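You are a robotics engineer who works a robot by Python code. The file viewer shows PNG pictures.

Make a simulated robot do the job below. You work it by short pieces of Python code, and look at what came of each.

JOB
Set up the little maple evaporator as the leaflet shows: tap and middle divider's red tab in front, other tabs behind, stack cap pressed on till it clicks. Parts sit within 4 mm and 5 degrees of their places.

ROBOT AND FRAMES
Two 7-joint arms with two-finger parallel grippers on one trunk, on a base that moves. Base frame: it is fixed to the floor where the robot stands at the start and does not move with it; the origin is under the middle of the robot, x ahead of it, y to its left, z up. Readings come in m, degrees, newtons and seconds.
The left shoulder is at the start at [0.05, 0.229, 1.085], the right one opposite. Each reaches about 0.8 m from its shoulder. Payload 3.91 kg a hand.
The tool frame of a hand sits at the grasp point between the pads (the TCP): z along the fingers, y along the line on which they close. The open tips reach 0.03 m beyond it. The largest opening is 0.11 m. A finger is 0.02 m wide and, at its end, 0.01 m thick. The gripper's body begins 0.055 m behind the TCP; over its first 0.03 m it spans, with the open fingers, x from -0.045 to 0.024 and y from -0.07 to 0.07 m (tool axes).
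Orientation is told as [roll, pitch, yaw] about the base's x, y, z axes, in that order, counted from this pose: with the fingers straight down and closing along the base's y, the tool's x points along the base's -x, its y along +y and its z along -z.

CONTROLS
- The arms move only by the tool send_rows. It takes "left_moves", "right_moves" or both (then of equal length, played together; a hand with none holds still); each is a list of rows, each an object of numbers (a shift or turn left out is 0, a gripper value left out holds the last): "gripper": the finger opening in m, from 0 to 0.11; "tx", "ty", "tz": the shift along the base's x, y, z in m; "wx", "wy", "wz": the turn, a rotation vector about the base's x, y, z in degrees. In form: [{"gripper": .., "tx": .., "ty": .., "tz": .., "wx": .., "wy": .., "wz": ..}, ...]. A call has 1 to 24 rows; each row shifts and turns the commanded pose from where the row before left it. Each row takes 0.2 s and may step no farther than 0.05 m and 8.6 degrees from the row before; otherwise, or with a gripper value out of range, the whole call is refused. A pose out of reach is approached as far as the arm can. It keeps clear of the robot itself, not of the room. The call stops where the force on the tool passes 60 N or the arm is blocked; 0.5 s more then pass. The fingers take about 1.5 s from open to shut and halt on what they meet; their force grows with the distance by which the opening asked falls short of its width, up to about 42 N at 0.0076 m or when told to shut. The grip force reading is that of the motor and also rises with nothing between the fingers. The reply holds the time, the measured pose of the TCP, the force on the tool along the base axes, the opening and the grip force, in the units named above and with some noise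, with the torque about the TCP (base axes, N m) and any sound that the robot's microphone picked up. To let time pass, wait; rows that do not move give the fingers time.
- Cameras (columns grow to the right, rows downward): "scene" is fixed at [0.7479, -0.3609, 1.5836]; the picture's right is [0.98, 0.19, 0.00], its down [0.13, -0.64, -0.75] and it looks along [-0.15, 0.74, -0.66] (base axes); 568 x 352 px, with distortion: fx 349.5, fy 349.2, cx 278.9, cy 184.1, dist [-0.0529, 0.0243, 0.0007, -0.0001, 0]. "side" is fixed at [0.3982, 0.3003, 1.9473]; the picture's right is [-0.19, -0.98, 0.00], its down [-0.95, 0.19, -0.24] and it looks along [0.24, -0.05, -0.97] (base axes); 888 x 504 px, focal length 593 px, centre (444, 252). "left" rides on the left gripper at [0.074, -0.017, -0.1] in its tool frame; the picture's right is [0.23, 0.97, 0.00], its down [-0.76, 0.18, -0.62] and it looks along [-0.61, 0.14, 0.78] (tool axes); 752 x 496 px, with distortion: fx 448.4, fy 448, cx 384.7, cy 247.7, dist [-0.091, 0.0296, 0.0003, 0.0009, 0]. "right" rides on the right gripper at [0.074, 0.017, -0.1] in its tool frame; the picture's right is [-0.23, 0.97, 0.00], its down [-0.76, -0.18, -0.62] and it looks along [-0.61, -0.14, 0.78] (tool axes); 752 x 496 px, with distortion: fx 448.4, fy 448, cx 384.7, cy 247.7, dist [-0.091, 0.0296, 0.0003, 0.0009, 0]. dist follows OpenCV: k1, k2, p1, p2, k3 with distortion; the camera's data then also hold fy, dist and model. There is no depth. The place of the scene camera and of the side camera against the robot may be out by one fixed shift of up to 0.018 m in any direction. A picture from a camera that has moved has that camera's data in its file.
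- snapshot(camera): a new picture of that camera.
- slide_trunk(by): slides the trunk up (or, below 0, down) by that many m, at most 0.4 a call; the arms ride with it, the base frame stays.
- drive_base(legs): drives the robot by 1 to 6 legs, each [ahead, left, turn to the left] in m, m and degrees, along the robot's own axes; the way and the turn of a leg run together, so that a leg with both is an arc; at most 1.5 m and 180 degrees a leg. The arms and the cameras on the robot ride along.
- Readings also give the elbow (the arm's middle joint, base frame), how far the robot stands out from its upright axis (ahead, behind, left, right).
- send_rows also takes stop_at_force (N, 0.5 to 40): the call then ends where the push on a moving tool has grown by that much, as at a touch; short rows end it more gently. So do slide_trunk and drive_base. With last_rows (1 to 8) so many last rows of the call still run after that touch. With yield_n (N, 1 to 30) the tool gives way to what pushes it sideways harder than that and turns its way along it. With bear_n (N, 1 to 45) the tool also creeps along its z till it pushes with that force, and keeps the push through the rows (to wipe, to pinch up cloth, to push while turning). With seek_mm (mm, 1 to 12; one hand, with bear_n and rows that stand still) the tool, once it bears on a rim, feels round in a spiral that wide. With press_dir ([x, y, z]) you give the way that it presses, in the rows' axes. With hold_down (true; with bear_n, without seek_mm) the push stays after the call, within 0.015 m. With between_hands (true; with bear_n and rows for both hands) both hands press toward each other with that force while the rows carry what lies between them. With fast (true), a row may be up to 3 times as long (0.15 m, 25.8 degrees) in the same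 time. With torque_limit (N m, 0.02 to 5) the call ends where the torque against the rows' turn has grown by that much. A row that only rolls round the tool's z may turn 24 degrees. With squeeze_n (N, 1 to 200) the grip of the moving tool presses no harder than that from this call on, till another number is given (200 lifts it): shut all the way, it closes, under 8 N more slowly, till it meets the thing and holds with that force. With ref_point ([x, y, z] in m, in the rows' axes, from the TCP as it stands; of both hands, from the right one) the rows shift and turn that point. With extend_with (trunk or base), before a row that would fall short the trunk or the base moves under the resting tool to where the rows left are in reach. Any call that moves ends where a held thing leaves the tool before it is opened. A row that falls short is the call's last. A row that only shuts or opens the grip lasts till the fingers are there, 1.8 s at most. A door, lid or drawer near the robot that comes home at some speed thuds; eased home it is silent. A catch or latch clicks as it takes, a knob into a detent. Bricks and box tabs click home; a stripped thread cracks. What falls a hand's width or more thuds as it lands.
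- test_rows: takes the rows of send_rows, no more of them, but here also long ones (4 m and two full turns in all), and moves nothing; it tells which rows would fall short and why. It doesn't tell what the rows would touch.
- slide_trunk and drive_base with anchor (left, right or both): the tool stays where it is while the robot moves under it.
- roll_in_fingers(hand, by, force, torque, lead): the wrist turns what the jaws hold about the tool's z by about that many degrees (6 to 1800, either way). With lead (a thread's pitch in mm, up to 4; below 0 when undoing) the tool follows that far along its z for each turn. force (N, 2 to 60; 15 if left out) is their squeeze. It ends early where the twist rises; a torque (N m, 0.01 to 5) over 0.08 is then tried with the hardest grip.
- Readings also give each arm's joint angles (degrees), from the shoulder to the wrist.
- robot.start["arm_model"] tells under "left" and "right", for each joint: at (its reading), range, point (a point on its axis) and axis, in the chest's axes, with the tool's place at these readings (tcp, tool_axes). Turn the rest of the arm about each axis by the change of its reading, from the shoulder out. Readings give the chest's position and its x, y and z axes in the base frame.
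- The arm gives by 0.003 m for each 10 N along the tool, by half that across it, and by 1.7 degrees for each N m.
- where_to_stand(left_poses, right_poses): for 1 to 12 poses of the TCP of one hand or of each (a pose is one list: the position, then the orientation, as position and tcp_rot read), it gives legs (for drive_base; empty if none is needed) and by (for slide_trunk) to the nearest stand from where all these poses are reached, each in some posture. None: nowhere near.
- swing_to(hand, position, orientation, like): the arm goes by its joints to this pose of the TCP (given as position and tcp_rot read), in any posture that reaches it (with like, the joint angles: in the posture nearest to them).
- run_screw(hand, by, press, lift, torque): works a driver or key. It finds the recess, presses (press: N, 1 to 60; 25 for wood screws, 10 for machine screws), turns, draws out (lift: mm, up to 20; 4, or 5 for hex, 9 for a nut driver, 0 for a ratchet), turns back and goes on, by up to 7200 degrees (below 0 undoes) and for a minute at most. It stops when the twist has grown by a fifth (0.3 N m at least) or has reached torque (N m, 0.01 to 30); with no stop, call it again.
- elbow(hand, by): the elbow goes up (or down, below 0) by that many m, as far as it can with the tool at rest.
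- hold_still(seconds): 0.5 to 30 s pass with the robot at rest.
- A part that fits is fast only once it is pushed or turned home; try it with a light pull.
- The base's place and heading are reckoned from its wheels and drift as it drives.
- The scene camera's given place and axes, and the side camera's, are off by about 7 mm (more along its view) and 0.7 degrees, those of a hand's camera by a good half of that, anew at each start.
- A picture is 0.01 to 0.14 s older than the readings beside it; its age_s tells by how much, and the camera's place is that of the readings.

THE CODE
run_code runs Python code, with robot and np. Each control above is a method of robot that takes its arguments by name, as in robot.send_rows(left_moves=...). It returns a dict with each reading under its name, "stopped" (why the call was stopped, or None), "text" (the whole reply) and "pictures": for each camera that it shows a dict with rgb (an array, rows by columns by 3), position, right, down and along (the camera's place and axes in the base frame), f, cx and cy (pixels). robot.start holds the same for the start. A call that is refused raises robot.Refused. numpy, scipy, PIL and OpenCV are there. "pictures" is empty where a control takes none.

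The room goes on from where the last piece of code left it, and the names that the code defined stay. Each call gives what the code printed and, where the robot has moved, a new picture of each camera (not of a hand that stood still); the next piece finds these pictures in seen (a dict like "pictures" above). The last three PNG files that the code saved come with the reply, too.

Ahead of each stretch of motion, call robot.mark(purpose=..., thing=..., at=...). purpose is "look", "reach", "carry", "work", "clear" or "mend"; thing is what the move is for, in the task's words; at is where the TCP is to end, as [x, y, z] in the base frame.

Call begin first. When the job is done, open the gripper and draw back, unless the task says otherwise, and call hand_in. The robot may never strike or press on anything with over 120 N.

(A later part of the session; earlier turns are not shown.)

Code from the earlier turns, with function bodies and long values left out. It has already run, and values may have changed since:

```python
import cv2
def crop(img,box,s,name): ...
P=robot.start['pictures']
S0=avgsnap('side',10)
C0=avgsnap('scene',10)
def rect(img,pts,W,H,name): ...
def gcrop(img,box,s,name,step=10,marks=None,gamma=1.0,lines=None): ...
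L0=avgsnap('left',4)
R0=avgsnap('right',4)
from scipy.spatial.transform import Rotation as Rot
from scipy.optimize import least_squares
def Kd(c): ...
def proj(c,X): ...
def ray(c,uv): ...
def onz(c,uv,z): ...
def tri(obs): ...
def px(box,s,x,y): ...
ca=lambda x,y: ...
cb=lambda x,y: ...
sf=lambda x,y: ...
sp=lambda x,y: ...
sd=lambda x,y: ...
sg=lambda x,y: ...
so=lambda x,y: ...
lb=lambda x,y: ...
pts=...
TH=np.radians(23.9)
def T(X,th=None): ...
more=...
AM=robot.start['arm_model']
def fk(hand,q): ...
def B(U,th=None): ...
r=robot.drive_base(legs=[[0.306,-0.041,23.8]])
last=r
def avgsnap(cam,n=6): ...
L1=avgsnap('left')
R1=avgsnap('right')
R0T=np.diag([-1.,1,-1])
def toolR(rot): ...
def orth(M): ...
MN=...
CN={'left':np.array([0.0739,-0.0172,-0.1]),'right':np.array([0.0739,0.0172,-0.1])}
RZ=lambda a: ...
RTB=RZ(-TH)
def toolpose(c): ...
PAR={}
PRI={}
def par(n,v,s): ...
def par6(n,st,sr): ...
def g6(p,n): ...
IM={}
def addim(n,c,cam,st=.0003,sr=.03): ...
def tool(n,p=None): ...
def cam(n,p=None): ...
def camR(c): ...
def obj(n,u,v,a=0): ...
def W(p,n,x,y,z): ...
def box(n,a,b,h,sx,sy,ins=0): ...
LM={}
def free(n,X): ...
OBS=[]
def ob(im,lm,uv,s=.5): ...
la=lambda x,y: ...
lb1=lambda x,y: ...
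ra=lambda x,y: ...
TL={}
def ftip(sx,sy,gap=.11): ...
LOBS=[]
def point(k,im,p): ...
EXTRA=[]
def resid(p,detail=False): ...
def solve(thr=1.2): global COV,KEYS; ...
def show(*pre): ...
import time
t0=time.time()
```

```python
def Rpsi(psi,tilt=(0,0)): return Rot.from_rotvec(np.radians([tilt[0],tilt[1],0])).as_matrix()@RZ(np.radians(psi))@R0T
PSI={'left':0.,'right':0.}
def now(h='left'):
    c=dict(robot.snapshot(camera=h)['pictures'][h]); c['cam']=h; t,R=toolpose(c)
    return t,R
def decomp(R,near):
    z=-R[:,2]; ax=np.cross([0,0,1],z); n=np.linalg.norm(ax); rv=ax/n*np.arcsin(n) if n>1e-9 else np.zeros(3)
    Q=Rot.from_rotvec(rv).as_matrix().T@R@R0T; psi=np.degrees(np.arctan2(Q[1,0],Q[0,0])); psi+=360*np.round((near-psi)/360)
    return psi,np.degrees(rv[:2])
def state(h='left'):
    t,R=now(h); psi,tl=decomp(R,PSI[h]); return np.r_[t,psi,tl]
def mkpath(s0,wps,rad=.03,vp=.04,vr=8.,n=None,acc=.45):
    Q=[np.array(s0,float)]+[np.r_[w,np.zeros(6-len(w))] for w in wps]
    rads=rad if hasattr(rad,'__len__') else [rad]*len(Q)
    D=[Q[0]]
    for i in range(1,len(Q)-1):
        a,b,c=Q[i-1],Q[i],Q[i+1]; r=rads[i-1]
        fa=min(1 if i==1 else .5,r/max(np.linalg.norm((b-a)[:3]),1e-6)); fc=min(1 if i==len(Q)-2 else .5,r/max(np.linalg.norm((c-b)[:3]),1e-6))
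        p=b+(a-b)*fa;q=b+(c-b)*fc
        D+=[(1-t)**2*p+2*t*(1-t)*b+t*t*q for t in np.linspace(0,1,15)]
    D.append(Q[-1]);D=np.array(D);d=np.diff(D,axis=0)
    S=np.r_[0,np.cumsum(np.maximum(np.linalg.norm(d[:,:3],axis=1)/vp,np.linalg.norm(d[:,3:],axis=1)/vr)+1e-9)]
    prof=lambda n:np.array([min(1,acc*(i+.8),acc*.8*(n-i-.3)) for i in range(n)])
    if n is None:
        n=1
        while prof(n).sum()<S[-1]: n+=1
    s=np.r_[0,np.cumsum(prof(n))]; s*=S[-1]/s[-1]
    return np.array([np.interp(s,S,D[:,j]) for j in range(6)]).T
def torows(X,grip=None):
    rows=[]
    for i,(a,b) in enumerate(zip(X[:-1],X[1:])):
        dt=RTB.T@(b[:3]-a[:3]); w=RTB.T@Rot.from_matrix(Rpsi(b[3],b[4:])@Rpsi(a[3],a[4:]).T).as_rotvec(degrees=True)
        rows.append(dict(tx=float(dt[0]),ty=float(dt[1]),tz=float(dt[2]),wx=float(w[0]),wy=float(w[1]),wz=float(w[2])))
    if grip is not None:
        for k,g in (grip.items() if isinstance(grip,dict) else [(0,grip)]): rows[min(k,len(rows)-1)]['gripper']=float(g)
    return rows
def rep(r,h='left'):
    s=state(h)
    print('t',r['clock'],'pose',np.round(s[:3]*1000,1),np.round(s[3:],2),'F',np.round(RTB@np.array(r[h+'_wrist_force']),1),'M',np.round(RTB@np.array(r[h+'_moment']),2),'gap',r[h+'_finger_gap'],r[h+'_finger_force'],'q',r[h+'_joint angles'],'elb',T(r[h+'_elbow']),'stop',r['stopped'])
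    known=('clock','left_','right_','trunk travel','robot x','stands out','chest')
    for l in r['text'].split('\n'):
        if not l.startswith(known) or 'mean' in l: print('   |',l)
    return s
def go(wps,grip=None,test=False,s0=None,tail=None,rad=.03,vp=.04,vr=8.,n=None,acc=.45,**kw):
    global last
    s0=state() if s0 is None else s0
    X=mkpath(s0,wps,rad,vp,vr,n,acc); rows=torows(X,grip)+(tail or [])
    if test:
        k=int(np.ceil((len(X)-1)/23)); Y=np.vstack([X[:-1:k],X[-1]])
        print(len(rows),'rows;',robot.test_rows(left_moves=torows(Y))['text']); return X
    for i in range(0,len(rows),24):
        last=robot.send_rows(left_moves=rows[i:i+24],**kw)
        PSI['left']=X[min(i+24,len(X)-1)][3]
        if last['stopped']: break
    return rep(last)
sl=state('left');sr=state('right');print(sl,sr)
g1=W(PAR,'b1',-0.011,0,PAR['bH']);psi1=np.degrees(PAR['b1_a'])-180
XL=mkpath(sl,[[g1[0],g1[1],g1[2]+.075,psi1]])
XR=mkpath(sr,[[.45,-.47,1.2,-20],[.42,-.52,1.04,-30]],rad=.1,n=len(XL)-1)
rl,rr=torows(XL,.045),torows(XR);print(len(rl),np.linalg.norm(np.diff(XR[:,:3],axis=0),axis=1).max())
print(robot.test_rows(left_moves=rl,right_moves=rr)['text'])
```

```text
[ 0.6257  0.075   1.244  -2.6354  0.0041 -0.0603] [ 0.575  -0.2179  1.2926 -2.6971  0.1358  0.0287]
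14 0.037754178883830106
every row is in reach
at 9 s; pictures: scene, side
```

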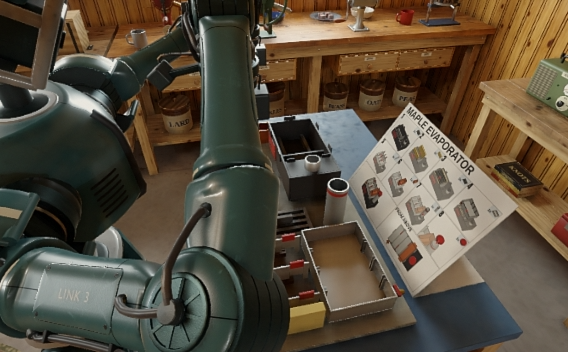

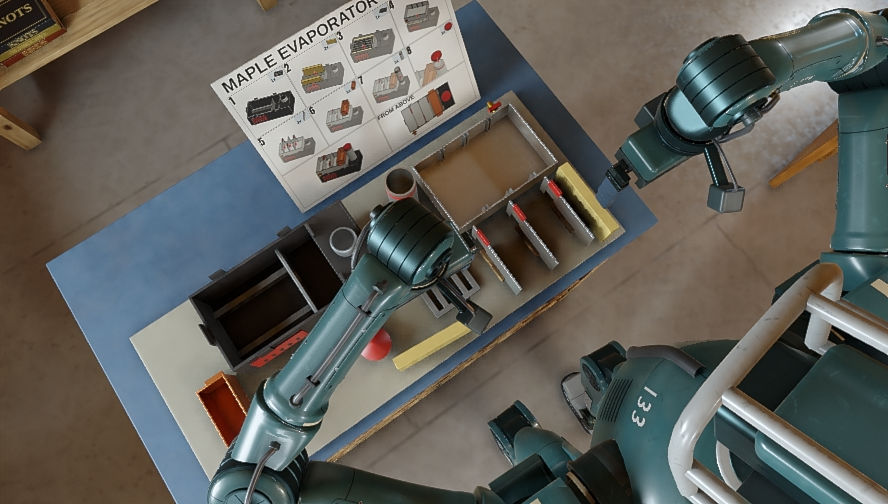

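```python
def mark(p,thing,U): robot.mark(purpose=p,thing=thing,at=[round(float(x),4) for x in B(np.array(U[:3],float))])
mark('reach','first firebrick',g1+[0,0,.02])
last=robot.send_rows(left_moves=rl,right_moves=rr);PSI['left']=psi1
print(XL[-1]);rep(last);print(last['text'])
def look(n):
    c=avgsnap('left',4); addim(n,c,'left'); return c
def over(n,box,s,name,keys=None,gamma=.8,step=20,edges=None):
    c=cam(n); ks=[k for k in LM if keys is None or any(k.startswith(q) for q in keys)]
    m=[]
    for k in ks:
        X=LM[k](PAR); Y=c['M']@(X-c['position'])
        if Y[2]>0.02 and np.hypot(Y[0],Y[1])/Y[2]<1.3: m.append(proj(c,X)[0])
    ls=[proj(c,np.linspace(a,b,12)) for a,b in (edges or [])]
    gcrop(c['rgb'],box,s,name,step=step,marks=m,gamma=gamma,lines=ls)
L2=look('L2');over('L2',(0,0,752,420),2,'a.png')
```

```text
[  0.5855   0.0809   1.0141 -94.9014   0.       0.    ]
t 12.4 pose [ 582.9   80.5 1013.5] [-95.11   0.09   0.21] F [-0.4 -0.4  0.3] M [-0.02  0.03  0.  ] gap 0.045 0.1 q [80.8, 56.6, -89.0, 131.8, 82.0, -88.6, -17.1] elb [0.4986 0.3661 1.2175] stop None
   | left joints allow a turn about the tool's z of: [150.0, -190.0]
   | right joints allow a turn about the tool's z of: [300.0, -40.0]
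   | stops so far: 1
clock: 12.4
left_position: [0.4996, 0.3087, 1.013]
left_tcp_rot: [-0.2, 0.2, -71.1]
left_wrist_force: [-0.2, -0.5, 0.3]
left_moment: [-0.03, 0.02, 0.0]
left_finger_gap: 0.045
left_finger_force: 0.1
left_joint angles: [80.8, 56.6, -89.0, 131.8, 82.0, -88.6, -17.1]
left_elbow: [0.3075, 0.5367, 1.2175]
right_position: [0.5952, -0.309, 1.0391]
right_tcp_rot: [-0.1, -0.1, -6.3]
right_wrist_force: [-0.5, 1.1, 0.3]
right_moment: [0.0, -0.01, -0.01]
right_finger_gap: 0.1099
right_finger_force: 0.0
right_joint angles: [90.4, 121.2, -94.1, 141.5, -93.1, 87.9, -132.2]
right_elbow: [0.3582, -0.4894, 1.2405]
left joints allow a turn about the tool's z of: [150.0, -190.0]
right joints allow a turn about the tool's z of: [300.0, -40.0]
trunk travel left (down, up): [-0.464, 0.039]
robot x, y, heading: [0.2649, 0.013, 21.2]
stands out: [0.387, 0.295, 0.535, 0.563]
chest position: [0.2618, 0.0113, 1.2449]
chest axes: [[0.9322, 0.3619, 0.0001], [-0.3619, 0.9322, 0.0001], [-0.0001, -0.0002, 1.0]]
stops so far: 1
at 12 s; pictures: scene, right, left, side, a.png
```

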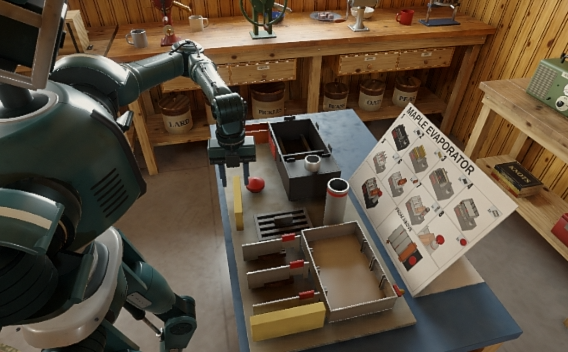

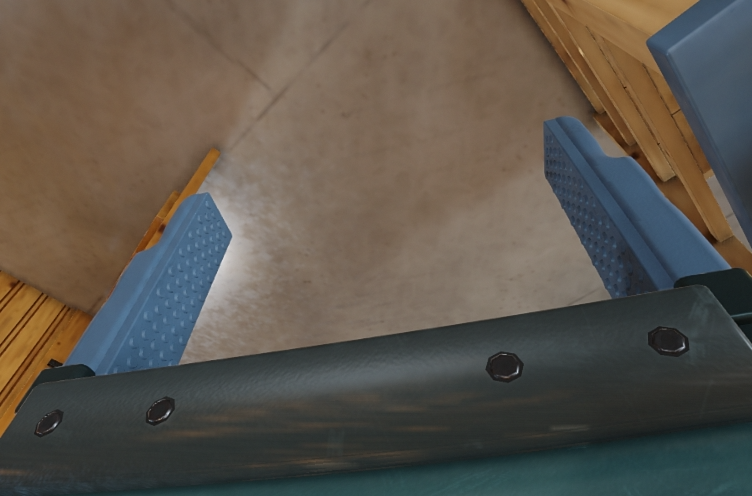

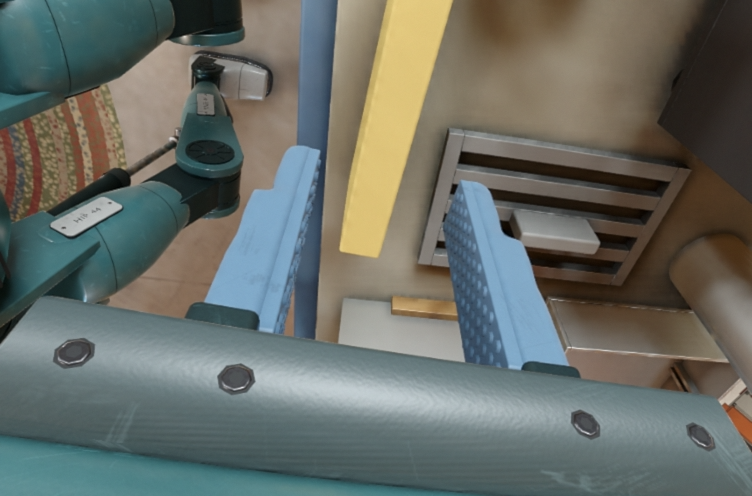

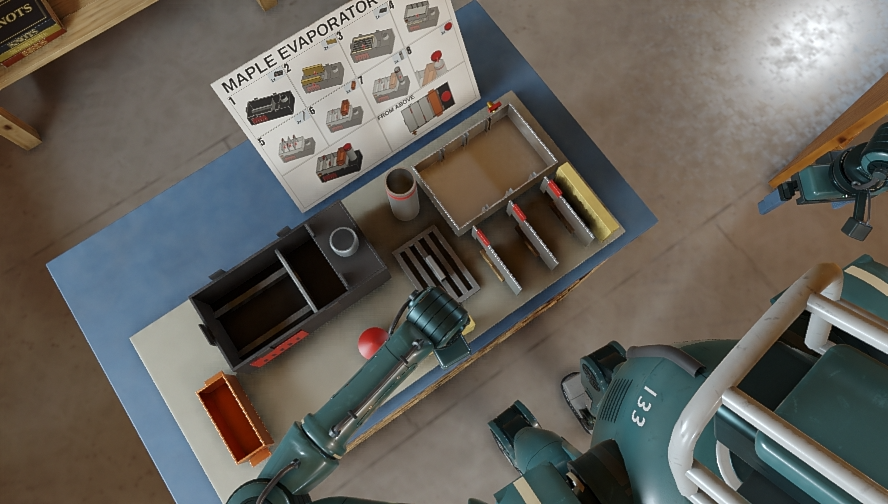

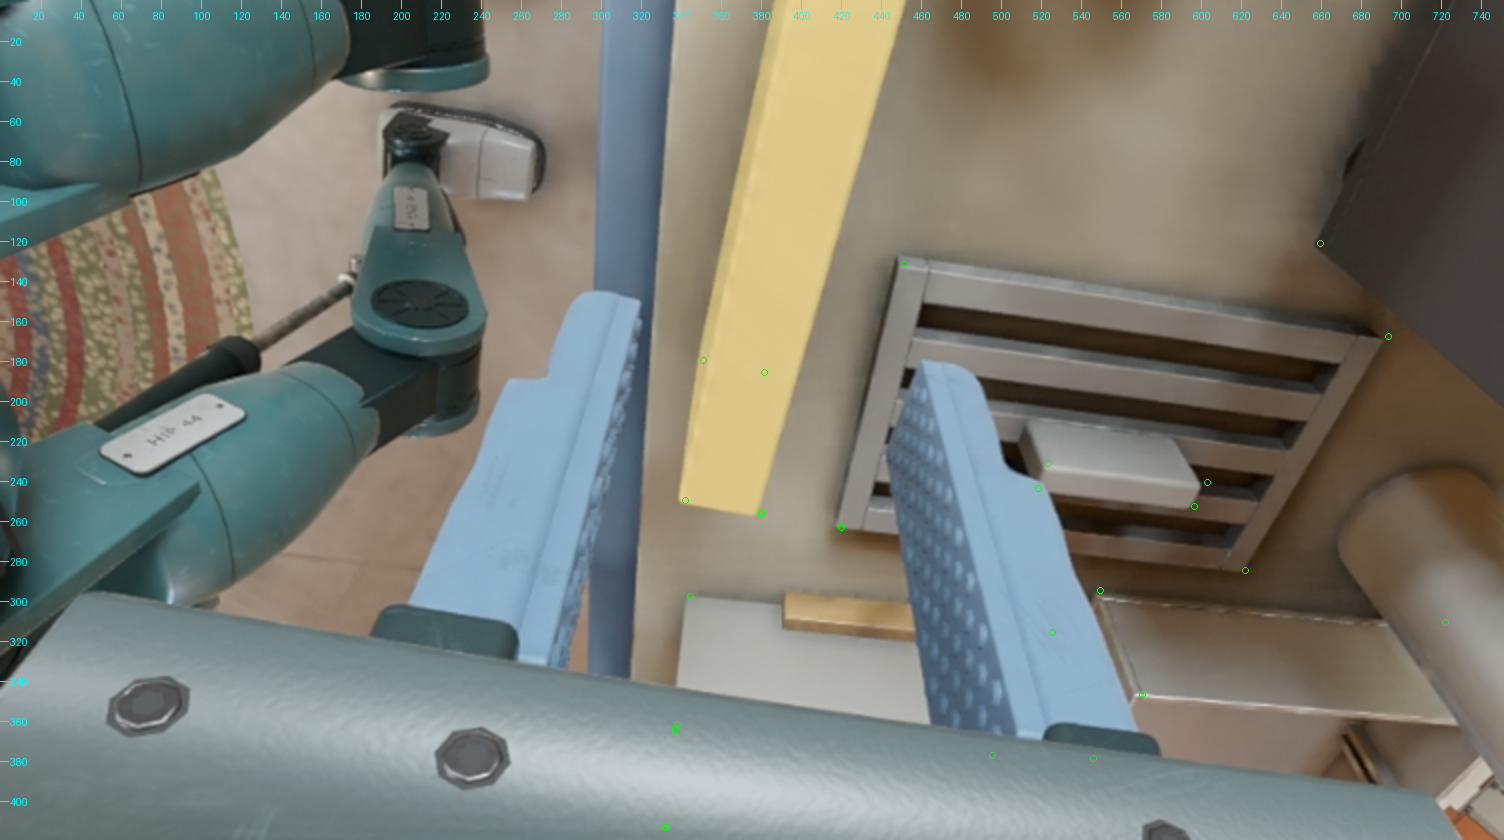

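```python
def cmp(r):
    t,R,_=fk('left',r['left_joint angles']); Ca=np.array(r['chest axes']).T
    print('read',T(r['left_position'])*1000,'fk',T(Ca@t+r['chest position'])*1000,'cam',state()[:3]*1000, 'rot read',decomp(RTB@toolR(r['left_tcp_rot']),PSI['left']),'fk',decomp(RTB@Ca@R,PSI['left']),'cam',state()[3:])
cmp(last)
t,R,_=fk('left',r['left_joint angles']);print(T(np.array(r['chest axes']).T@t+r['chest position']),T(r['left_position']),sl)
gcrop(L2['rgb'],(300,100,520,320),6,'a.png',gamma=.8)
gcrop(L2['rgb'],(500,100,720,370),5.5,'b.png',gamma=.7)
```

```text
read [ 581.8285   79.8215 1013.    ] fk [ 582.1021   80.9181 1014.0872] cam [ 582.894    80.5295 1013.5406] rot read (np.float64(-94.99965093344072), array([0.2167, 0.1818])) fk (np.float64(-95.0450775547592), array([0.1533, 0.2582])) cam [-95.1056   0.0923   0.2122]
[0.6242 0.0749 1.2436] [0.6241 0.0755 1.2421] [ 0.6257  0.075   1.244  -2.6354  0.0041 -0.0603]
at 12 s; pictures: a.png, b.png
```

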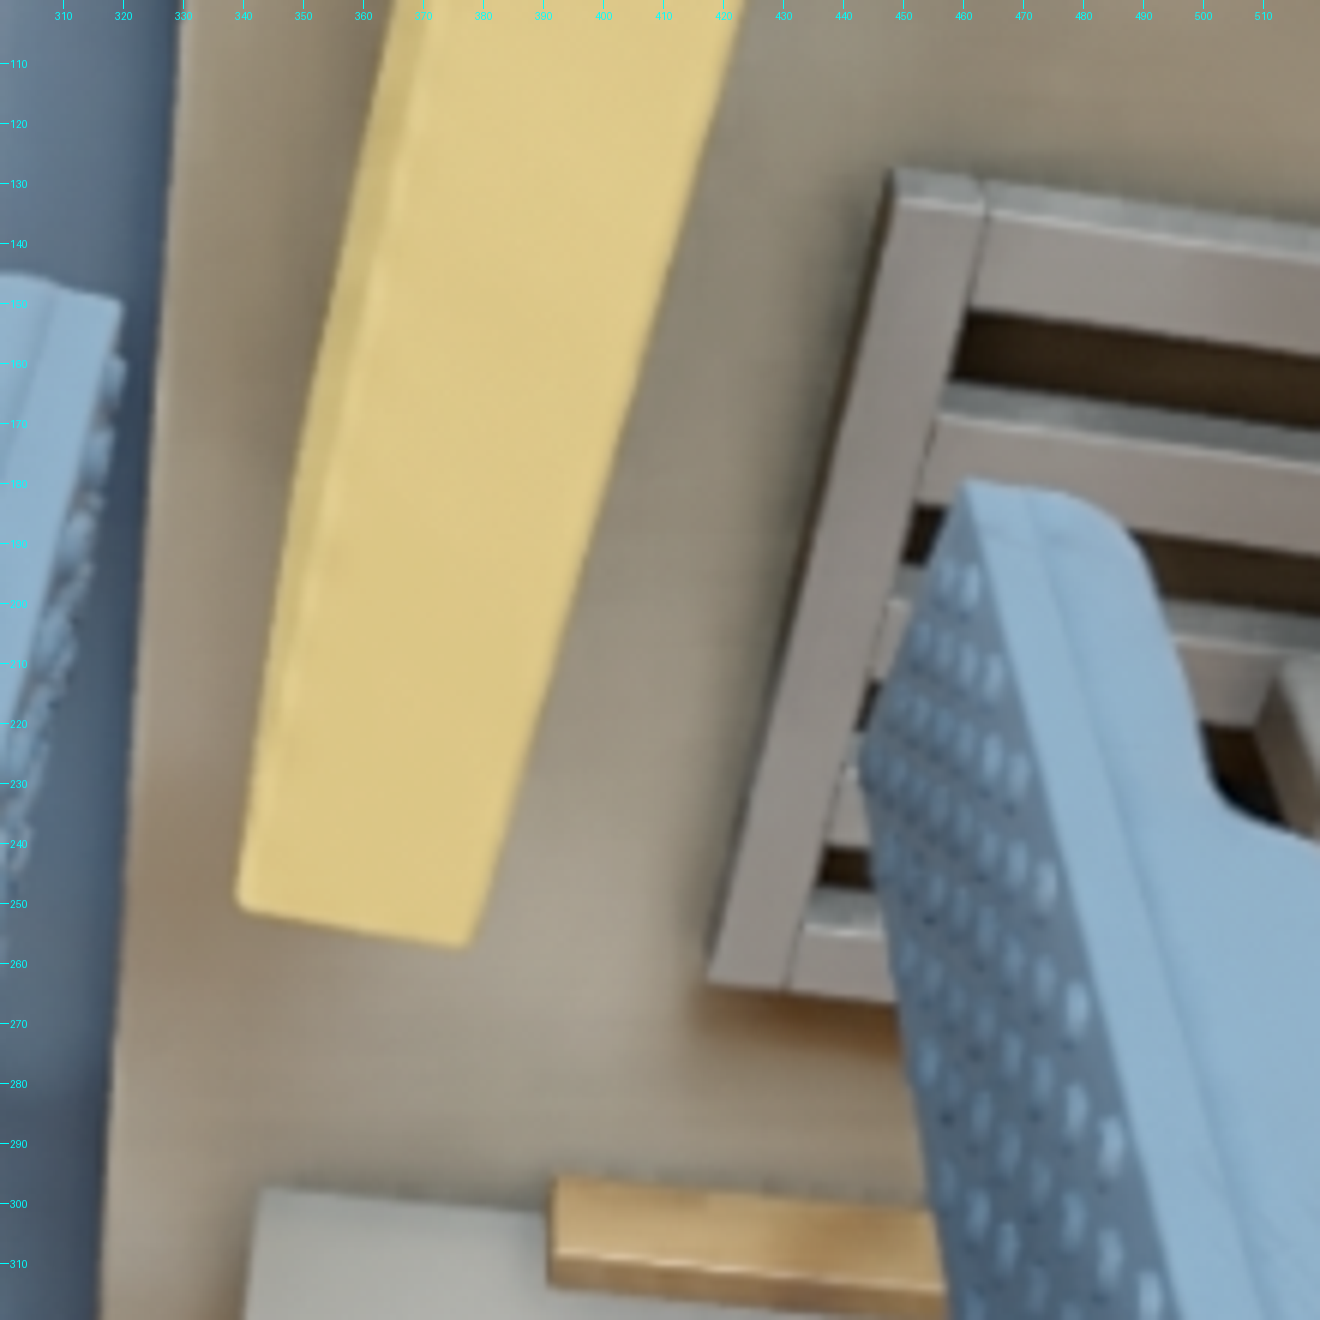

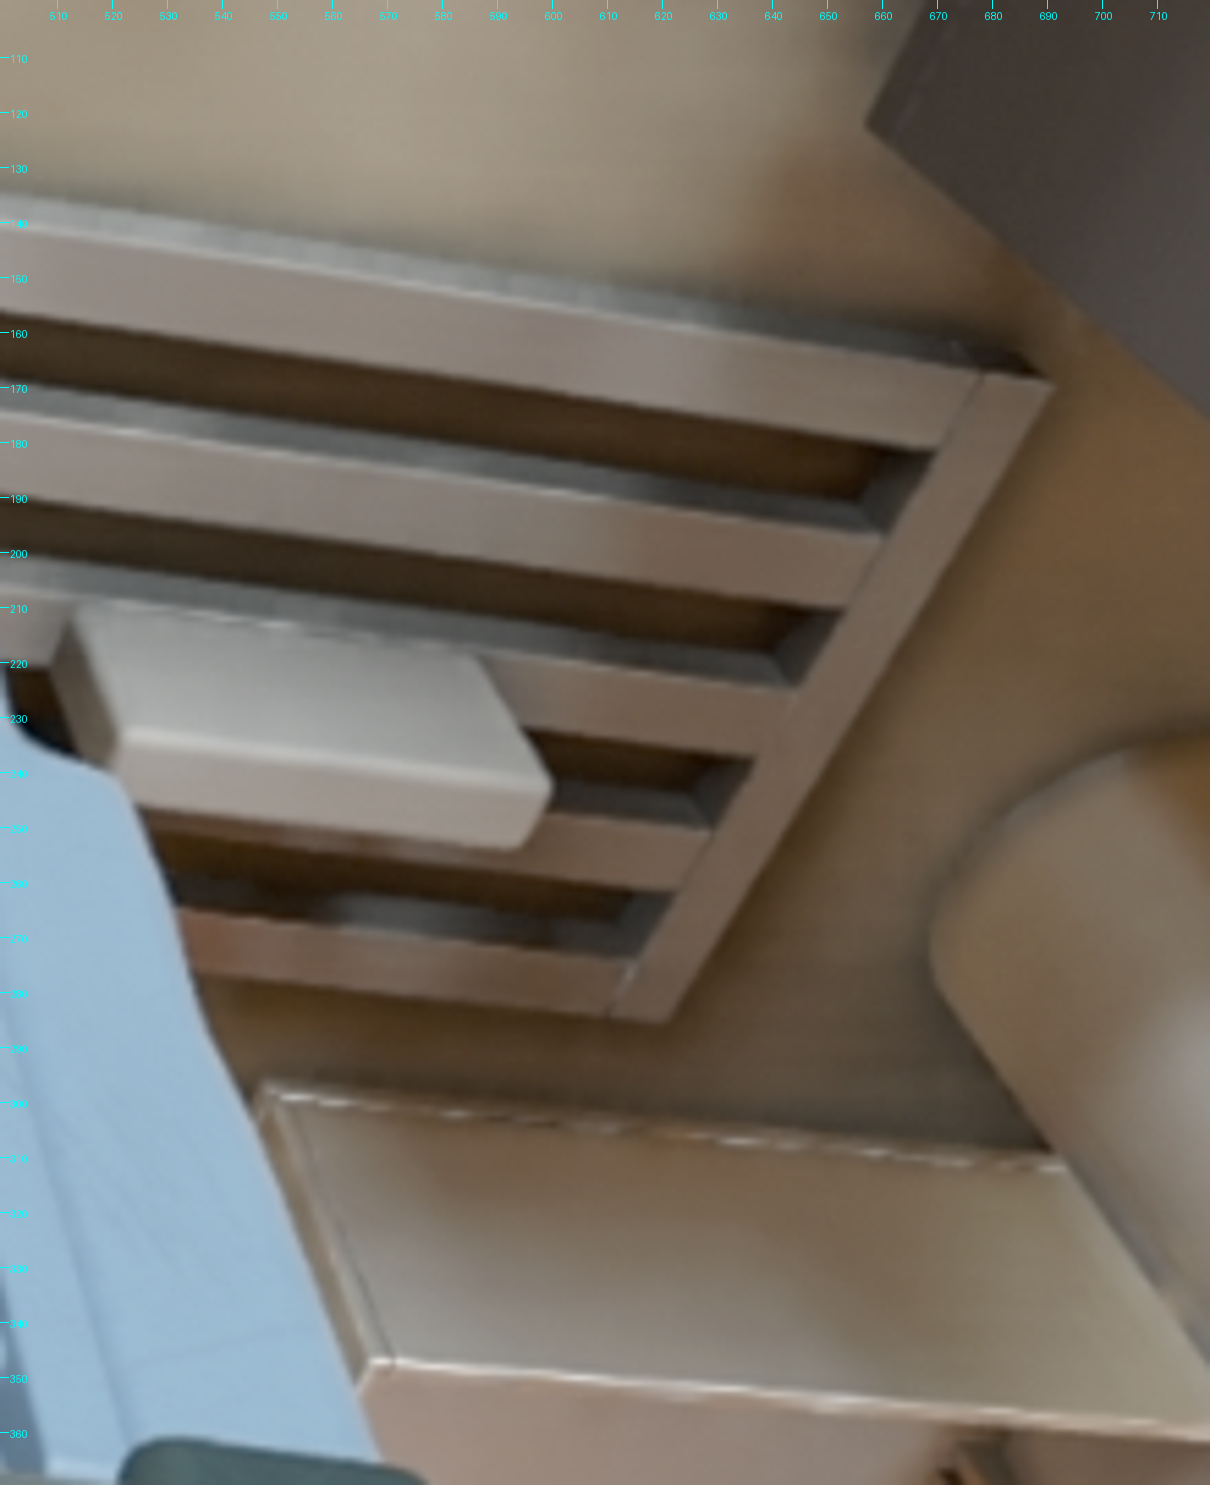

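```python
from scipy.ndimage import map_coordinates, gaussian_filter1d
LOG=[]
def fuse(r,c):
    t,R,_=fk('left',r['left_joint angles']); Ca=orth(np.array(r['chest axes']).T)
    tf=T(Ca@t+r['chest position']); Rf=RTB@Ca@R
    tr=T(r['left_position']); Rr=RTB@toolR(r['left_tcp_rot']); c=dict(c);c['cam']='left'; tc,Rc=toolpose(c)
    if not LOG or LOG[-1][0]!=r['clock']: LOG.append((r['clock'],tr,tf,tc,Rr,Rf,Rc,r['chest position'],r['left_joint angles']))
    return (tf+tr+tc)/3, orth(Rf+Rr+Rc)
def now(h='left'): return fuse(last,robot.snapshot(camera='left')['pictures']['left'])
def look(n):
    c=avgsnap('left',4); addim(n,c,'left',.0005,.05); c['tp']=fuse(last,c); c['gap']=last['left_finger_gap']; return c
for n,rr_ in(('L1',r),('L2',last)):
    IM[n]['tp']=fuse(rr_,IM[n]); par6('im'+n,.0005,.05)
par6('imR1',.001,.1)
def normv(c,uv):
    K,d=Kd(c); p=cv2.undistortPointsIter(np.array(uv,float).reshape(-1,1,2),K,d,None,None,(3,50,1e-10))[:,0]; return np.c_[p,np.ones(len(p))]
def lob(im,a,b,uvs,s=.5): LOBS.append((im,a,b,normv(IM[im],uvs),s))
def findedge(img,U,w=4,mode='step'):
    # U: dense polyline in pixels; returns refined points
    tg=np.gradient(U,axis=0); tg/=np.linalg.norm(tg,axis=1)[:,None]; nr=np.c_[-tg[:,1],tg[:,0]]
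    s=np.arange(-w-2,w+2.01,.1); out=[]
    f=img.astype(float)
    for u,t,n in zip(U,tg,nr):
        Pp=u[None,None]+s[:,None,None]*n+np.arange(-2,3)[None,:,None]*t
        pr=np.stack([map_coordinates(f[...,k],[Pp[...,1],Pp[...,0]],order=1,mode='nearest').mean(1) for k in range(3)],1)
        if mode=='step': g=np.linalg.norm(gaussian_filter1d(pr,6,axis=0,order=1),axis=1)
        elif mode=='ridge': g=-gaussian_filter1d(pr.sum(1),12,order=2)
        elif mode=='up': g=gaussian_filter1d(pr.sum(1),6,order=1)
        elif mode=='down': g=-gaussian_filter1d(pr.sum(1),6,order=1)
        g[np.abs(s)>w]=-1e9; out.append(s[np.argmax(g)])
    return np.array(out),nr
def edge(im,a,b,t0=.1,t1=.9,w=4,mode='step',s=.4,k=3,add=True):
    c=cam(im); A,Bp=point(a,im,PAR),point(b,im,PAR); ts=np.linspace(t0,t1,30); X=A+ts[:,None]*(Bp-A); U=proj(c,X)
    Y=(X-c['position'])@c['M'].T
    H,Wd=c['rgb'].shape[:2]; ok=(U[:,0]>4)&(U[:,0]<Wd-5)&(U[:,1]>4)&(U[:,1]<H-5)&(np.hypot(Y[:,0],Y[:,1])<1.3*Y[:,2])
    if IM[im]['cam']=='left': ok&=U[:,1]<285+U[:,0]*.145
    U=U[ok]
    if len(U)<5: print(im,a,b,'not seen'); return
    o,nr=findedge(c['rgb'],U,w,mode); x=np.linalg.norm(U-U[0],axis=1); x=x/x[-1]-.5
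    f=least_squares(lambda q:q[0]+q[1]*x-o,[np.median(o),0],loss='cauchy',f_scale=.3).x; e=f[0]+f[1]*x-o; inl=np.abs(e)<.7
    print(im,a,b,'off %.1f slope %.1f inl %d/%d'%(f[0],f[1],inl.sum(),len(o)))
    if inl.mean()<.5: print('  skipped'); return
    idx=np.where(inl)[0]; idx=idx[np.linspace(0,len(idx)-1,k).round().astype(int)]
    V=U[idx]+nr[idx]*(f[0]+f[1]*x[idx])[:,None]
    if add: lob(im,a,b,V,s)
    return V
a_=lambda x,y:px((300,100),6,x,y); b_=lambda x,y:px((500,100),5.5,x,y)
for k,uv in dict(b1_FR=a_(233,908),b1_BR=a_(470,949),gr_FL=a_(895,196),gr_FR=a_(706,981),gr_BL=b_(1056,382),gr_BR=b_(666,1023),gh_FL=b_(120,734),gh_BL=b_(556,784),gh_BR=b_(520,851),fb_FRb=b_(864,125),pan_FL=b_(377,1363)).items(): ob('L2',k,uv,.6)
TL['f5']=ftip(1,-1,.045);TL['f6']=ftip(1,1,.045);TL['f7']=ftip(-1,1,.045)
ob('L2','f5',a_(123,299),.7);ob('L2','f6',a_(964,479),.7);ob('L2','f7',a_(858,757),1)
solve()
edge('L2','b1_BR','b1_BL',.03,.9);edge('L2','b1_FRb','b1_FLb',.1,.9);edge('L2','gr_BR','gr_BL');edge('L2','fb_FRb','fb_FR')
for a,b in(('fb_FRb','fb_FLb'),): edge('L1',a,b,.02,.55)
edge('L1','fb_BR','fb_BL',.05,.22);edge('L1','fb_BR','fb_BL',.42,.68);edge('L1','fb_FL','fb_BL',.03,.3)
for a,b,t0,t1 in(('fb_BR','fb_BL',.45,.72),('fb_BR','fb_BL',.03,.3),('fb_BR','fb_BL',.86,.98),('fb_FRb','fb_FLb',.03,.55),('fb_FL','fb_BL',.7,.97),('fb_FL','fb_BL',.03,.28),('b1_BR','b1_BL',.05,.95),('b1_FRb','b1_FLb',.05,.95)): edge('S0',a,b,t0,t1,w=2,s=.3,k=2)
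solve();show('left','z0','fb','b1','bL','bT','bH','fw','fx','fy','fz','imL','gr','gh','pan')
```

```text
rms 0.5913023754254533
   S0 d1_B [-0.5 -1.2]
   L1 cap [ 1.6 -1.1]
L2 b1_BR b1_BL off 0.9 slope 0.8 inl 26/26
L2 b1_FRb b1_FLb off -0.4 slope 0.0 inl 21/21
L2 gr_BR gr_BL off 0.4 slope 0.3 inl 30/30
L2 fb_FRb fb_FR off 0.8 slope 0.8 inl 30/30
L1 fb_FRb fb_FLb off -0.5 slope -0.5 inl 17/30
L1 fb_BR fb_BL off 0.7 slope -0.0 inl 30/30
L1 fb_BR fb_BL off -2.6 slope 0.1 inl 18/30
L1 fb_FL fb_BL off 2.4 slope 0.1 inl 28/30
S0 fb_BR fb_BL off -2.0 slope 0.0 inl 20/30
S0 fb_BR fb_BL off 0.5 slope -0.1 inl 30/30
S0 fb_BR fb_BL off -2.0 slope -0.1 inl 25/30
S0 fb_FRb fb_FLb off -0.5 slope 0.2 inl 30/30
S0 fb_FL fb_BL off -0.2 slope -0.0 inl 30/30
S0 fb_FL fb_BL off -0.3 slope -0.1 inl 30/30
S0 b1_BR b1_BL off 0.1 slope 0.3 inl 30/30
S0 b1_FRb b1_FLb off -0.3 slope 0.2 inl 30/30
rms 0.9971461463574157
   L1 fb_FL [-0.5 -2. ]
   L1 fb_FLb [-1.  -1.8]
   L1 cap [ 1.3 -1.1]
   L1 fb_BR-fb_BL [1.7 1.8 1.9]
   S0 fb_BR-fb_BL [-1.4 -1.1]
left_t0=2.35±0.57 left_r0=-0.12±0.08 left_t1=-0.86±0.32 left_r1=-0.03±0.09 left_t2=1.39±0.88 left_r2=-0.11±0.12 z0=874.22±1.69 fb_u=800.78±1.00 fb_v=237.81±0.81 fb_a=0.68±0.14 pan_u=800.38±1.07 pan_v=-167.84±1.22 pan_a=0.68±0.16 b1_u=584.68±0.45 b1_v=92.60±0.57 b1_a=85.19±0.14 gr_u=695.37±0.64 gr_v=14.41±0.68 gr_a=0.30±0.16 fbW=147.82±0.58 fbL=297.40±1.01 fbH=97.43±0.76 fbB=14.44±0.78 panW=147.61±0.65 panL=224.36±0.87 panH=48.38±0.74 bL=149.02±0.62 bT=19.41±0.18 bH=67.93±0.82 grL=149.17±0.64 grW=95.45±0.49 grH=7.29±0.77 ghL=49.47±0.35 ghT=9.22±0.31 ghH=32.34±0.78 fw=19.54±0.23 fz=29.91±0.68 fy=0.70±0.21 fx=0.47±0.42 imL1_t0=-0.34±0.44 imL1_r0=0.02±0.05 imL1_t1=-0.27±0.44 imL1_r1=0.01±0.05 imL1_t2=0.09±0.47 imL1_r2=-0.01±0.05 imL2_t0=0.30±0.44 imL2_r0=-0.01±0.05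 imL2_t1=0.15±0.45 imL2_r1=0.01±0.05 imL2_t2=-0.07±0.48 imL2_r2=0.01±0.05
at 12 s; pictures: none, as the robot has not moved
```

```python
for n,v in dict(fbT=.003,fbF=.017,rO=.047,rI=.036,rH=.041,brY=-.009,brT=.005,brH=.075).items(): par(n,v,.006)
for nm,sx in(('F',-1),('B',1)):
    for nm2,sy in(('R',-1),('L',1)):
        LM['fi_'+nm+nm2]=lambda p,sx=sx,sy=sy:W(p,'fb',sx*(p['fbW']/2-p['fbT']),sy*(p['fbL']/2-p['fbT']),p['fbH'])
        LM['ff_'+nm+nm2]=lambda p,sx=sx,sy=sy:W(p,'fb',sx*(p['fbW']/2-p['fbT']),sy*(p['fbL']/2-p['fbT']),p['fbF'])
        for q in('O','I'): LM[f'r{q}_'+nm+nm2]=lambda p,sx=sx,sy=sy,q=q:W(p,'fb',sx*p['r'+q],(p['fbL']/2-p['fbT']) if sy>0 else p['brY'],p['rH'])
        LM['br_'+nm+nm2]=lambda p,sx=sx,sy=sy:W(p,'fb',sx*(p['fbW']/2-p['fbT']),p['brY']-(0 if sy>0 else p['brT']),p['brH'])
for i,(a,b) in {6:('fi_BR','fi_BL'),7:('fi_FL','fi_BL'),8:('fi_BR','fi_BL'),10:('fi_BR','fi_BL')}.items():
    o=LOBS[i]; print(o[:3]); LOBS[i]=(o[0],a,b,o[3],.6)
for k,k2 in dict(floor_BL='ff_BL',railB_L_back='rO_BL',railB_L_front='rI_BL').items(): ob('S0',k2,more[k][0],.6);ob('C0',k2,more[k][1],.6)
ob('S0','rI_FL',sf(405,1132),.7);ob('S0','br_BL',sf(662,423),.6);ob('S0','br_BR',sf(682,410),.6)
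ob('L1','br_BR',lb1(500,1033),.6);ob('L1','br_BL',lb1(516,1036),.6)
solve()
edge('L1','rO_BR','rO_BL',.05,.33,w=3);edge('L1','rI_BR','rI_BL',.05,.3,w=3);edge('L1','br_FL','br_BL',.1,.95,w=2);edge('L1','br_FR','br_BR',.1,.95,w=2);edge('L1','ff_BR','ff_BL',.49,.65,w=4);edge('L1','fi_FR','fi_FL',.27,.42,w=2)
for a,b in(('rO_BR','rO_BL'),('rI_FR','rI_FL'),('rO_FR','rO_FL'),('br_FL','br_BL')): edge('S0',a,b,.1,.9,w=1.5,k=2,s=.35)
edge('S0','ff_BR','ff_BL',.52,.97,w=2,k=2)
solve();show('left','z0','fb','b1','bL','bT','bH','r','br')
def E(*names): return [(LM[a](PAR),LM[b](PAR)) for a,b in zip(names[:-1],names[1:])]
def ring(n,s=''): return E(*[n+'_'+k+s for k in('FR','FL','BL','BR','FR')])
over('L1',(340,100,700,320),4.2,'a.png',keys=[],gamma=.6,edges=ring('fb')+ring('fi')+ring('br')+E('rO_BR','rO_BL')+E('rI_BR','rI_BL')+E('ff_BR','ff_BL'))
over('S0',(180,190,400,390),6,'b.png',keys=[],gamma=.6,edges=ring('fb')+ring('fi')+ring('br')+ring('rO')+ring('rI')+E('ff_BR','ff_BL'))
```

```text
('L1', 'fb_BR', 'fb_BL')
('L1', 'fb_FL', 'fb_BL')
('S0', 'fb_BR', 'fb_BL')
('S0', 'fb_BR', 'fb_BL')
rms 0.622791263588768
   S0 d1_B [-0.5 -1.2]
   S0 rI_FL [-1.8  1.6]
   L1 cap [ 1.7 -1.1]
L1 rO_BR rO_BL off 1.2 slope -0.1 inl 25/30
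L1 rI_BR rI_BL off 0.6 slope -0.3 inl 25/30
L1 br_FL br_BL off -0.1 slope 0.0 inl 30/30
L1 br_FR br_BR off -0.2 slope 0.2 inl 30/30
L1 ff_BR ff_BL off -3.8 slope -0.5 inl 18/30
L1 fi_FR fi_FL off 0.5 slope -0.1 inl 29/30
S0 rO_BR rO_BL off 0.8 slope 0.1 inl 30/30
S0 rI_FR rI_FL off 0.4 slope -0.2 inl 30/30
S0 rO_FR rO_FL off -0.1 slope 0.1 inl 30/30
S0 br_FL br_BL off -1.1 slope 0.0 inl 30/30
S0 ff_BR ff_BL off 0.7 slope 0.0 inl 30/30
rms 0.759027336339365
   S0 ff_BL [1.6 0.8]
   S0 rI_FL [-2.2  1.3]
   C0 ff_BL [-0.3  1.5]
   L1 cap [ 1.6 -1.1]
   S0 ff_BR-ff_BL [1.8 1.8]
left_t0=2.23±0.56 left_r0=0.08±0.08 left_t1=-0.22±0.32 left_r1=-0.04±0.09 left_t2=1.60±0.88 left_r2=-0.02±0.12 right_t0=-1.18±1.72 right_r0=0.13±0.17 right_t1=2.22±1.92 right_r1=-0.22±0.18 right_t2=-1.67±1.77 right_r2=0.06±0.16 z0=871.88±1.69 fb_u=802.53±0.99 fb_v=237.16±0.81 fb_a=0.31±0.13 b1_u=584.73±0.45 b1_v=91.83±0.57 b1_a=85.12±0.14 fbW=149.04±0.58 fbL=298.46±1.02 fbH=100.26±0.74 fbB=15.33±0.76 bL=149.88±0.62 bT=19.67±0.18 bH=69.06±0.82 fbT=4.34±0.21 fbF=11.78±0.91 rO=46.68±0.31 rI=35.75±0.32 rH=42.25±0.83 brY=-7.18±0.33 brT=5.64±0.32 brH=74.66±0.96
at 12 s; pictures: a.png, b.png
```

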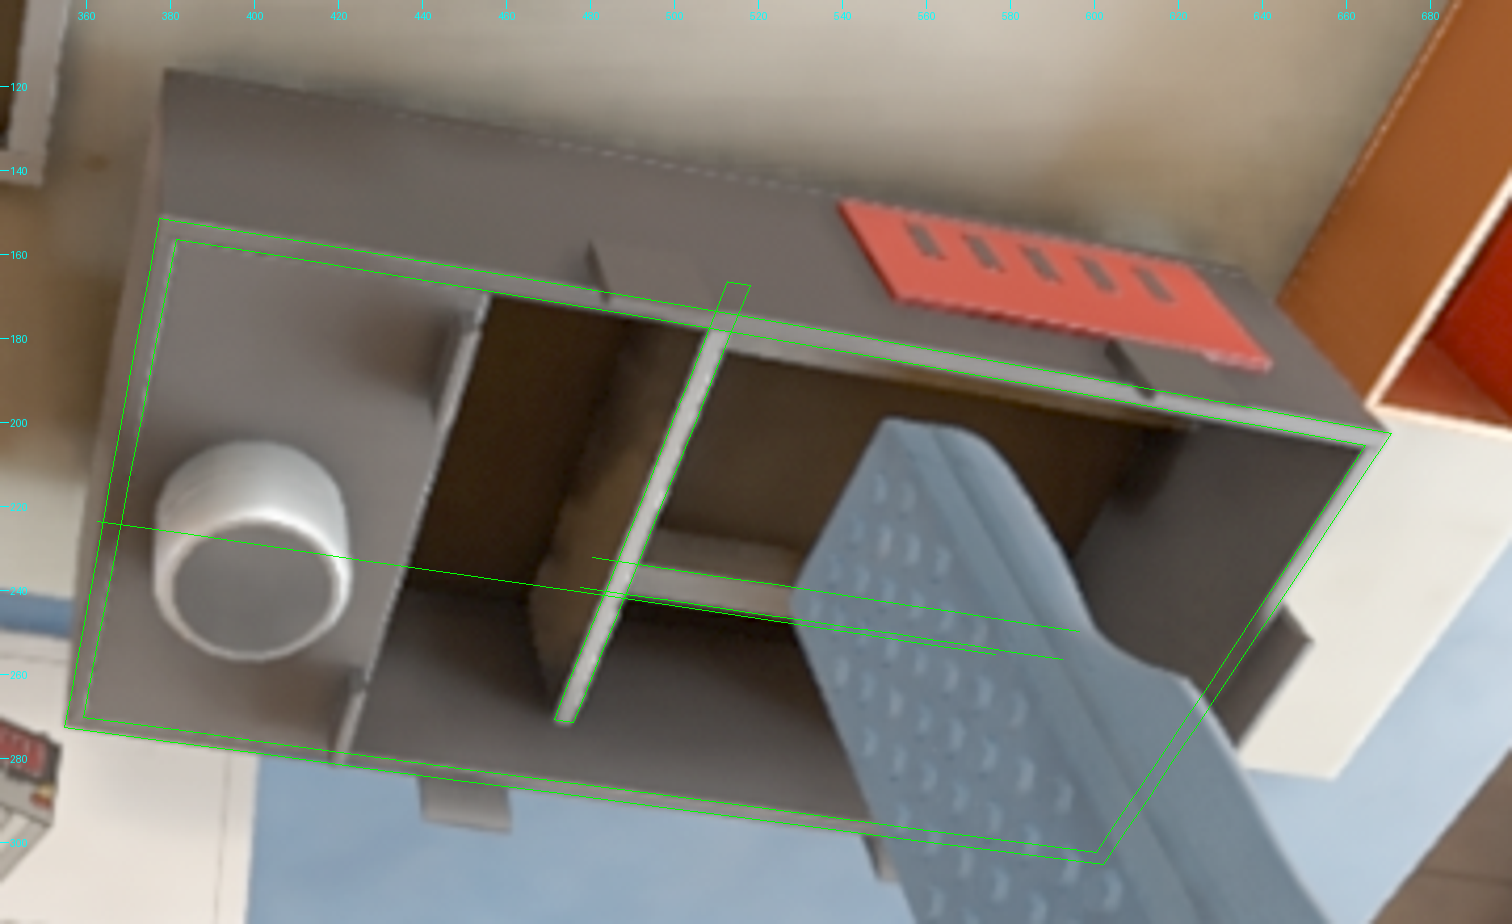

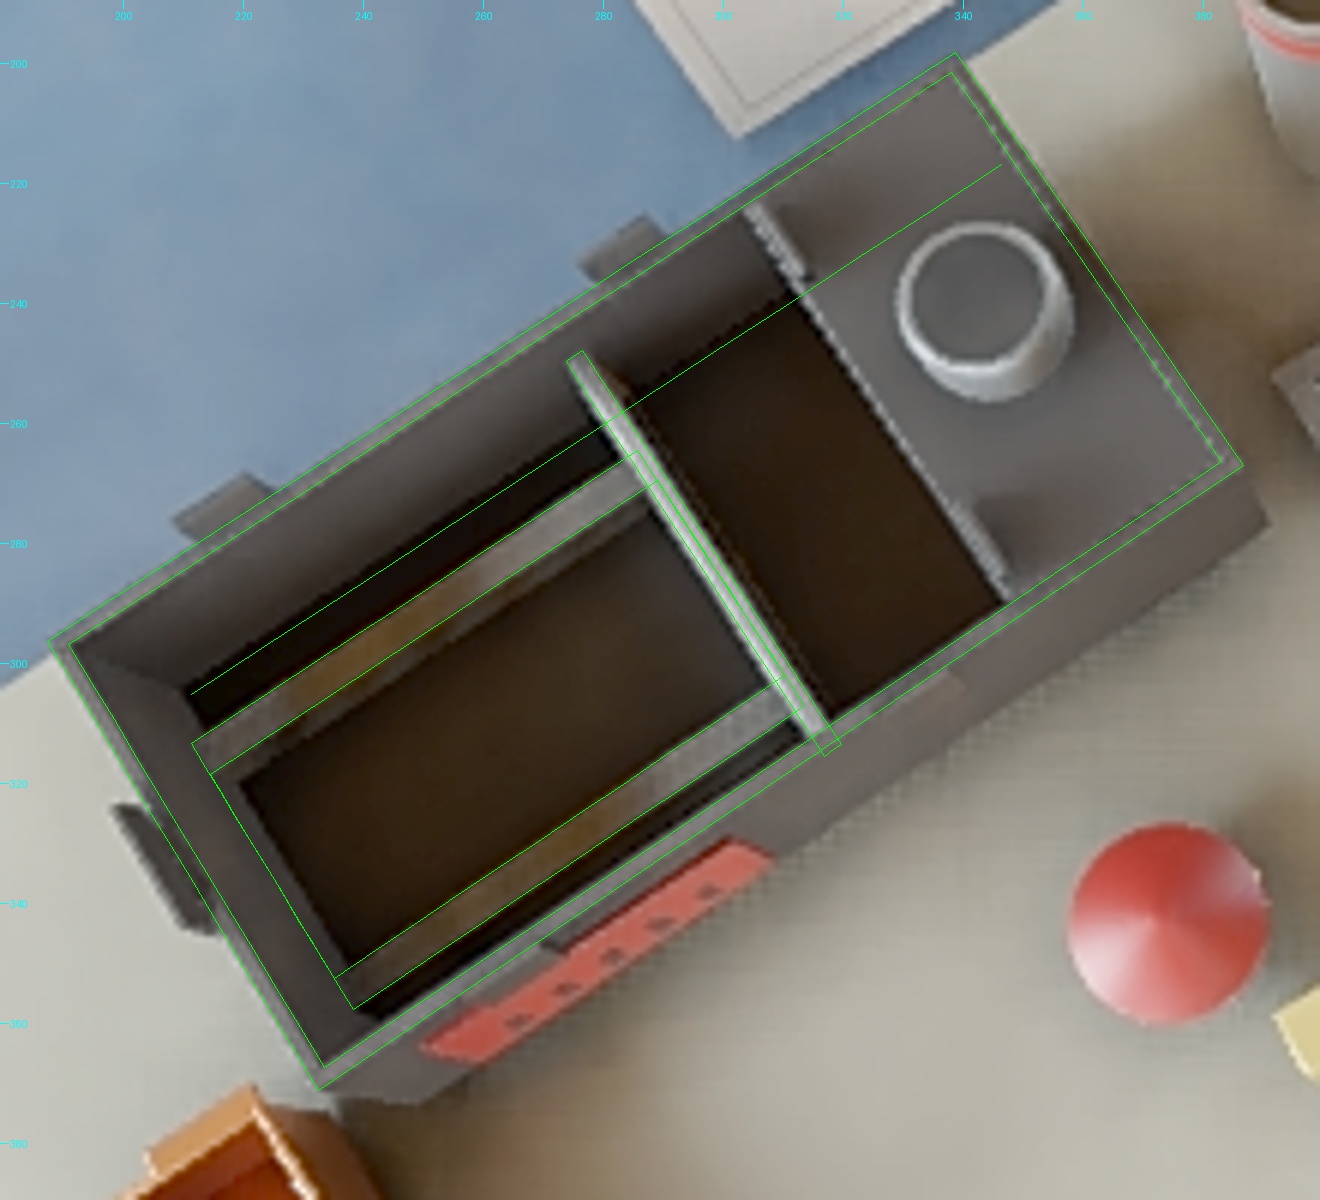

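```python
LOBS[:]=[o for o in LOBS if not(o[0]=='L1' and o[1]=='ff_BR')]
OBS[:]=[o for o in OBS if o[1] not in('rI_FL','rO_BL','rI_BL')]
PRI['fbW']=(.15,.0005);PRI['fbL']=(.3,.001)
solve();show('left','z0','fb','b1','bL','bT','bH','rO','rI','rH','br')
g1=W(PAR,'b1',-0.012,0,PAR['bH']);psi1=np.degrees(PAR['b1_a'])-180
tgt=[g1[0],g1[1],g1[2]+.019,psi1];print(tgt)
mark('reach','first firebrick',tgt)
go([tgt],vp=.025)
L3=look('L3');over('L3',(200,0,600,380),3,'a.png',keys=[],edges=ring('b1')+ring('b1','b')+ring('gr'))
```

```text
rms 0.614845676058048
   L1 cap [ 1.6 -1. ]
left_t0=2.21±0.55 left_r0=0.09±0.08 left_t1=-0.19±0.32 left_r1=-0.02±0.09 left_t2=1.54±0.88 left_r2=-0.02±0.12 z0=870.80±1.41 fb_u=803.30±0.75 fb_v=237.64±0.73 fb_a=0.31±0.13 b1_u=584.71±0.45 b1_v=91.72±0.56 b1_a=85.12±0.14 fbW=149.66±0.34 fbL=299.56±0.62 fbH=100.28±0.73 fbB=15.25±0.76 bL=150.37±0.50 bT=19.75±0.17 bH=69.20±0.77 fbT=4.40±0.22 fbF=20.85±1.47 rO=46.86±0.30 rI=35.77±0.33 rH=42.22±0.85 brY=-7.25±0.33 brT=5.65±0.32 brH=74.60±0.95
[np.float64(0.5836842949358538), np.float64(0.07976847316762355), np.float64(0.9589964373087018), np.float64(-94.88438817001796)]
t 13.9 pose [583.1  79.2 960.1] [-95.06   0.06  -0.3 ] F [-0.8 -0.2 -0.2] M [ 0.03 -0.03 -0.01] gap 0.045 0.0 q [74.1, 55.3, -93.2, 129.2, 72.3, -83.3, -17.2] elb [0.4995 0.3645 1.1911] stop None
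   | left joints allow a turn about the tool's z of: [160.0, -190.0]
   | stops so far: 1
at 14 s; pictures: scene, left, side, a.png
```

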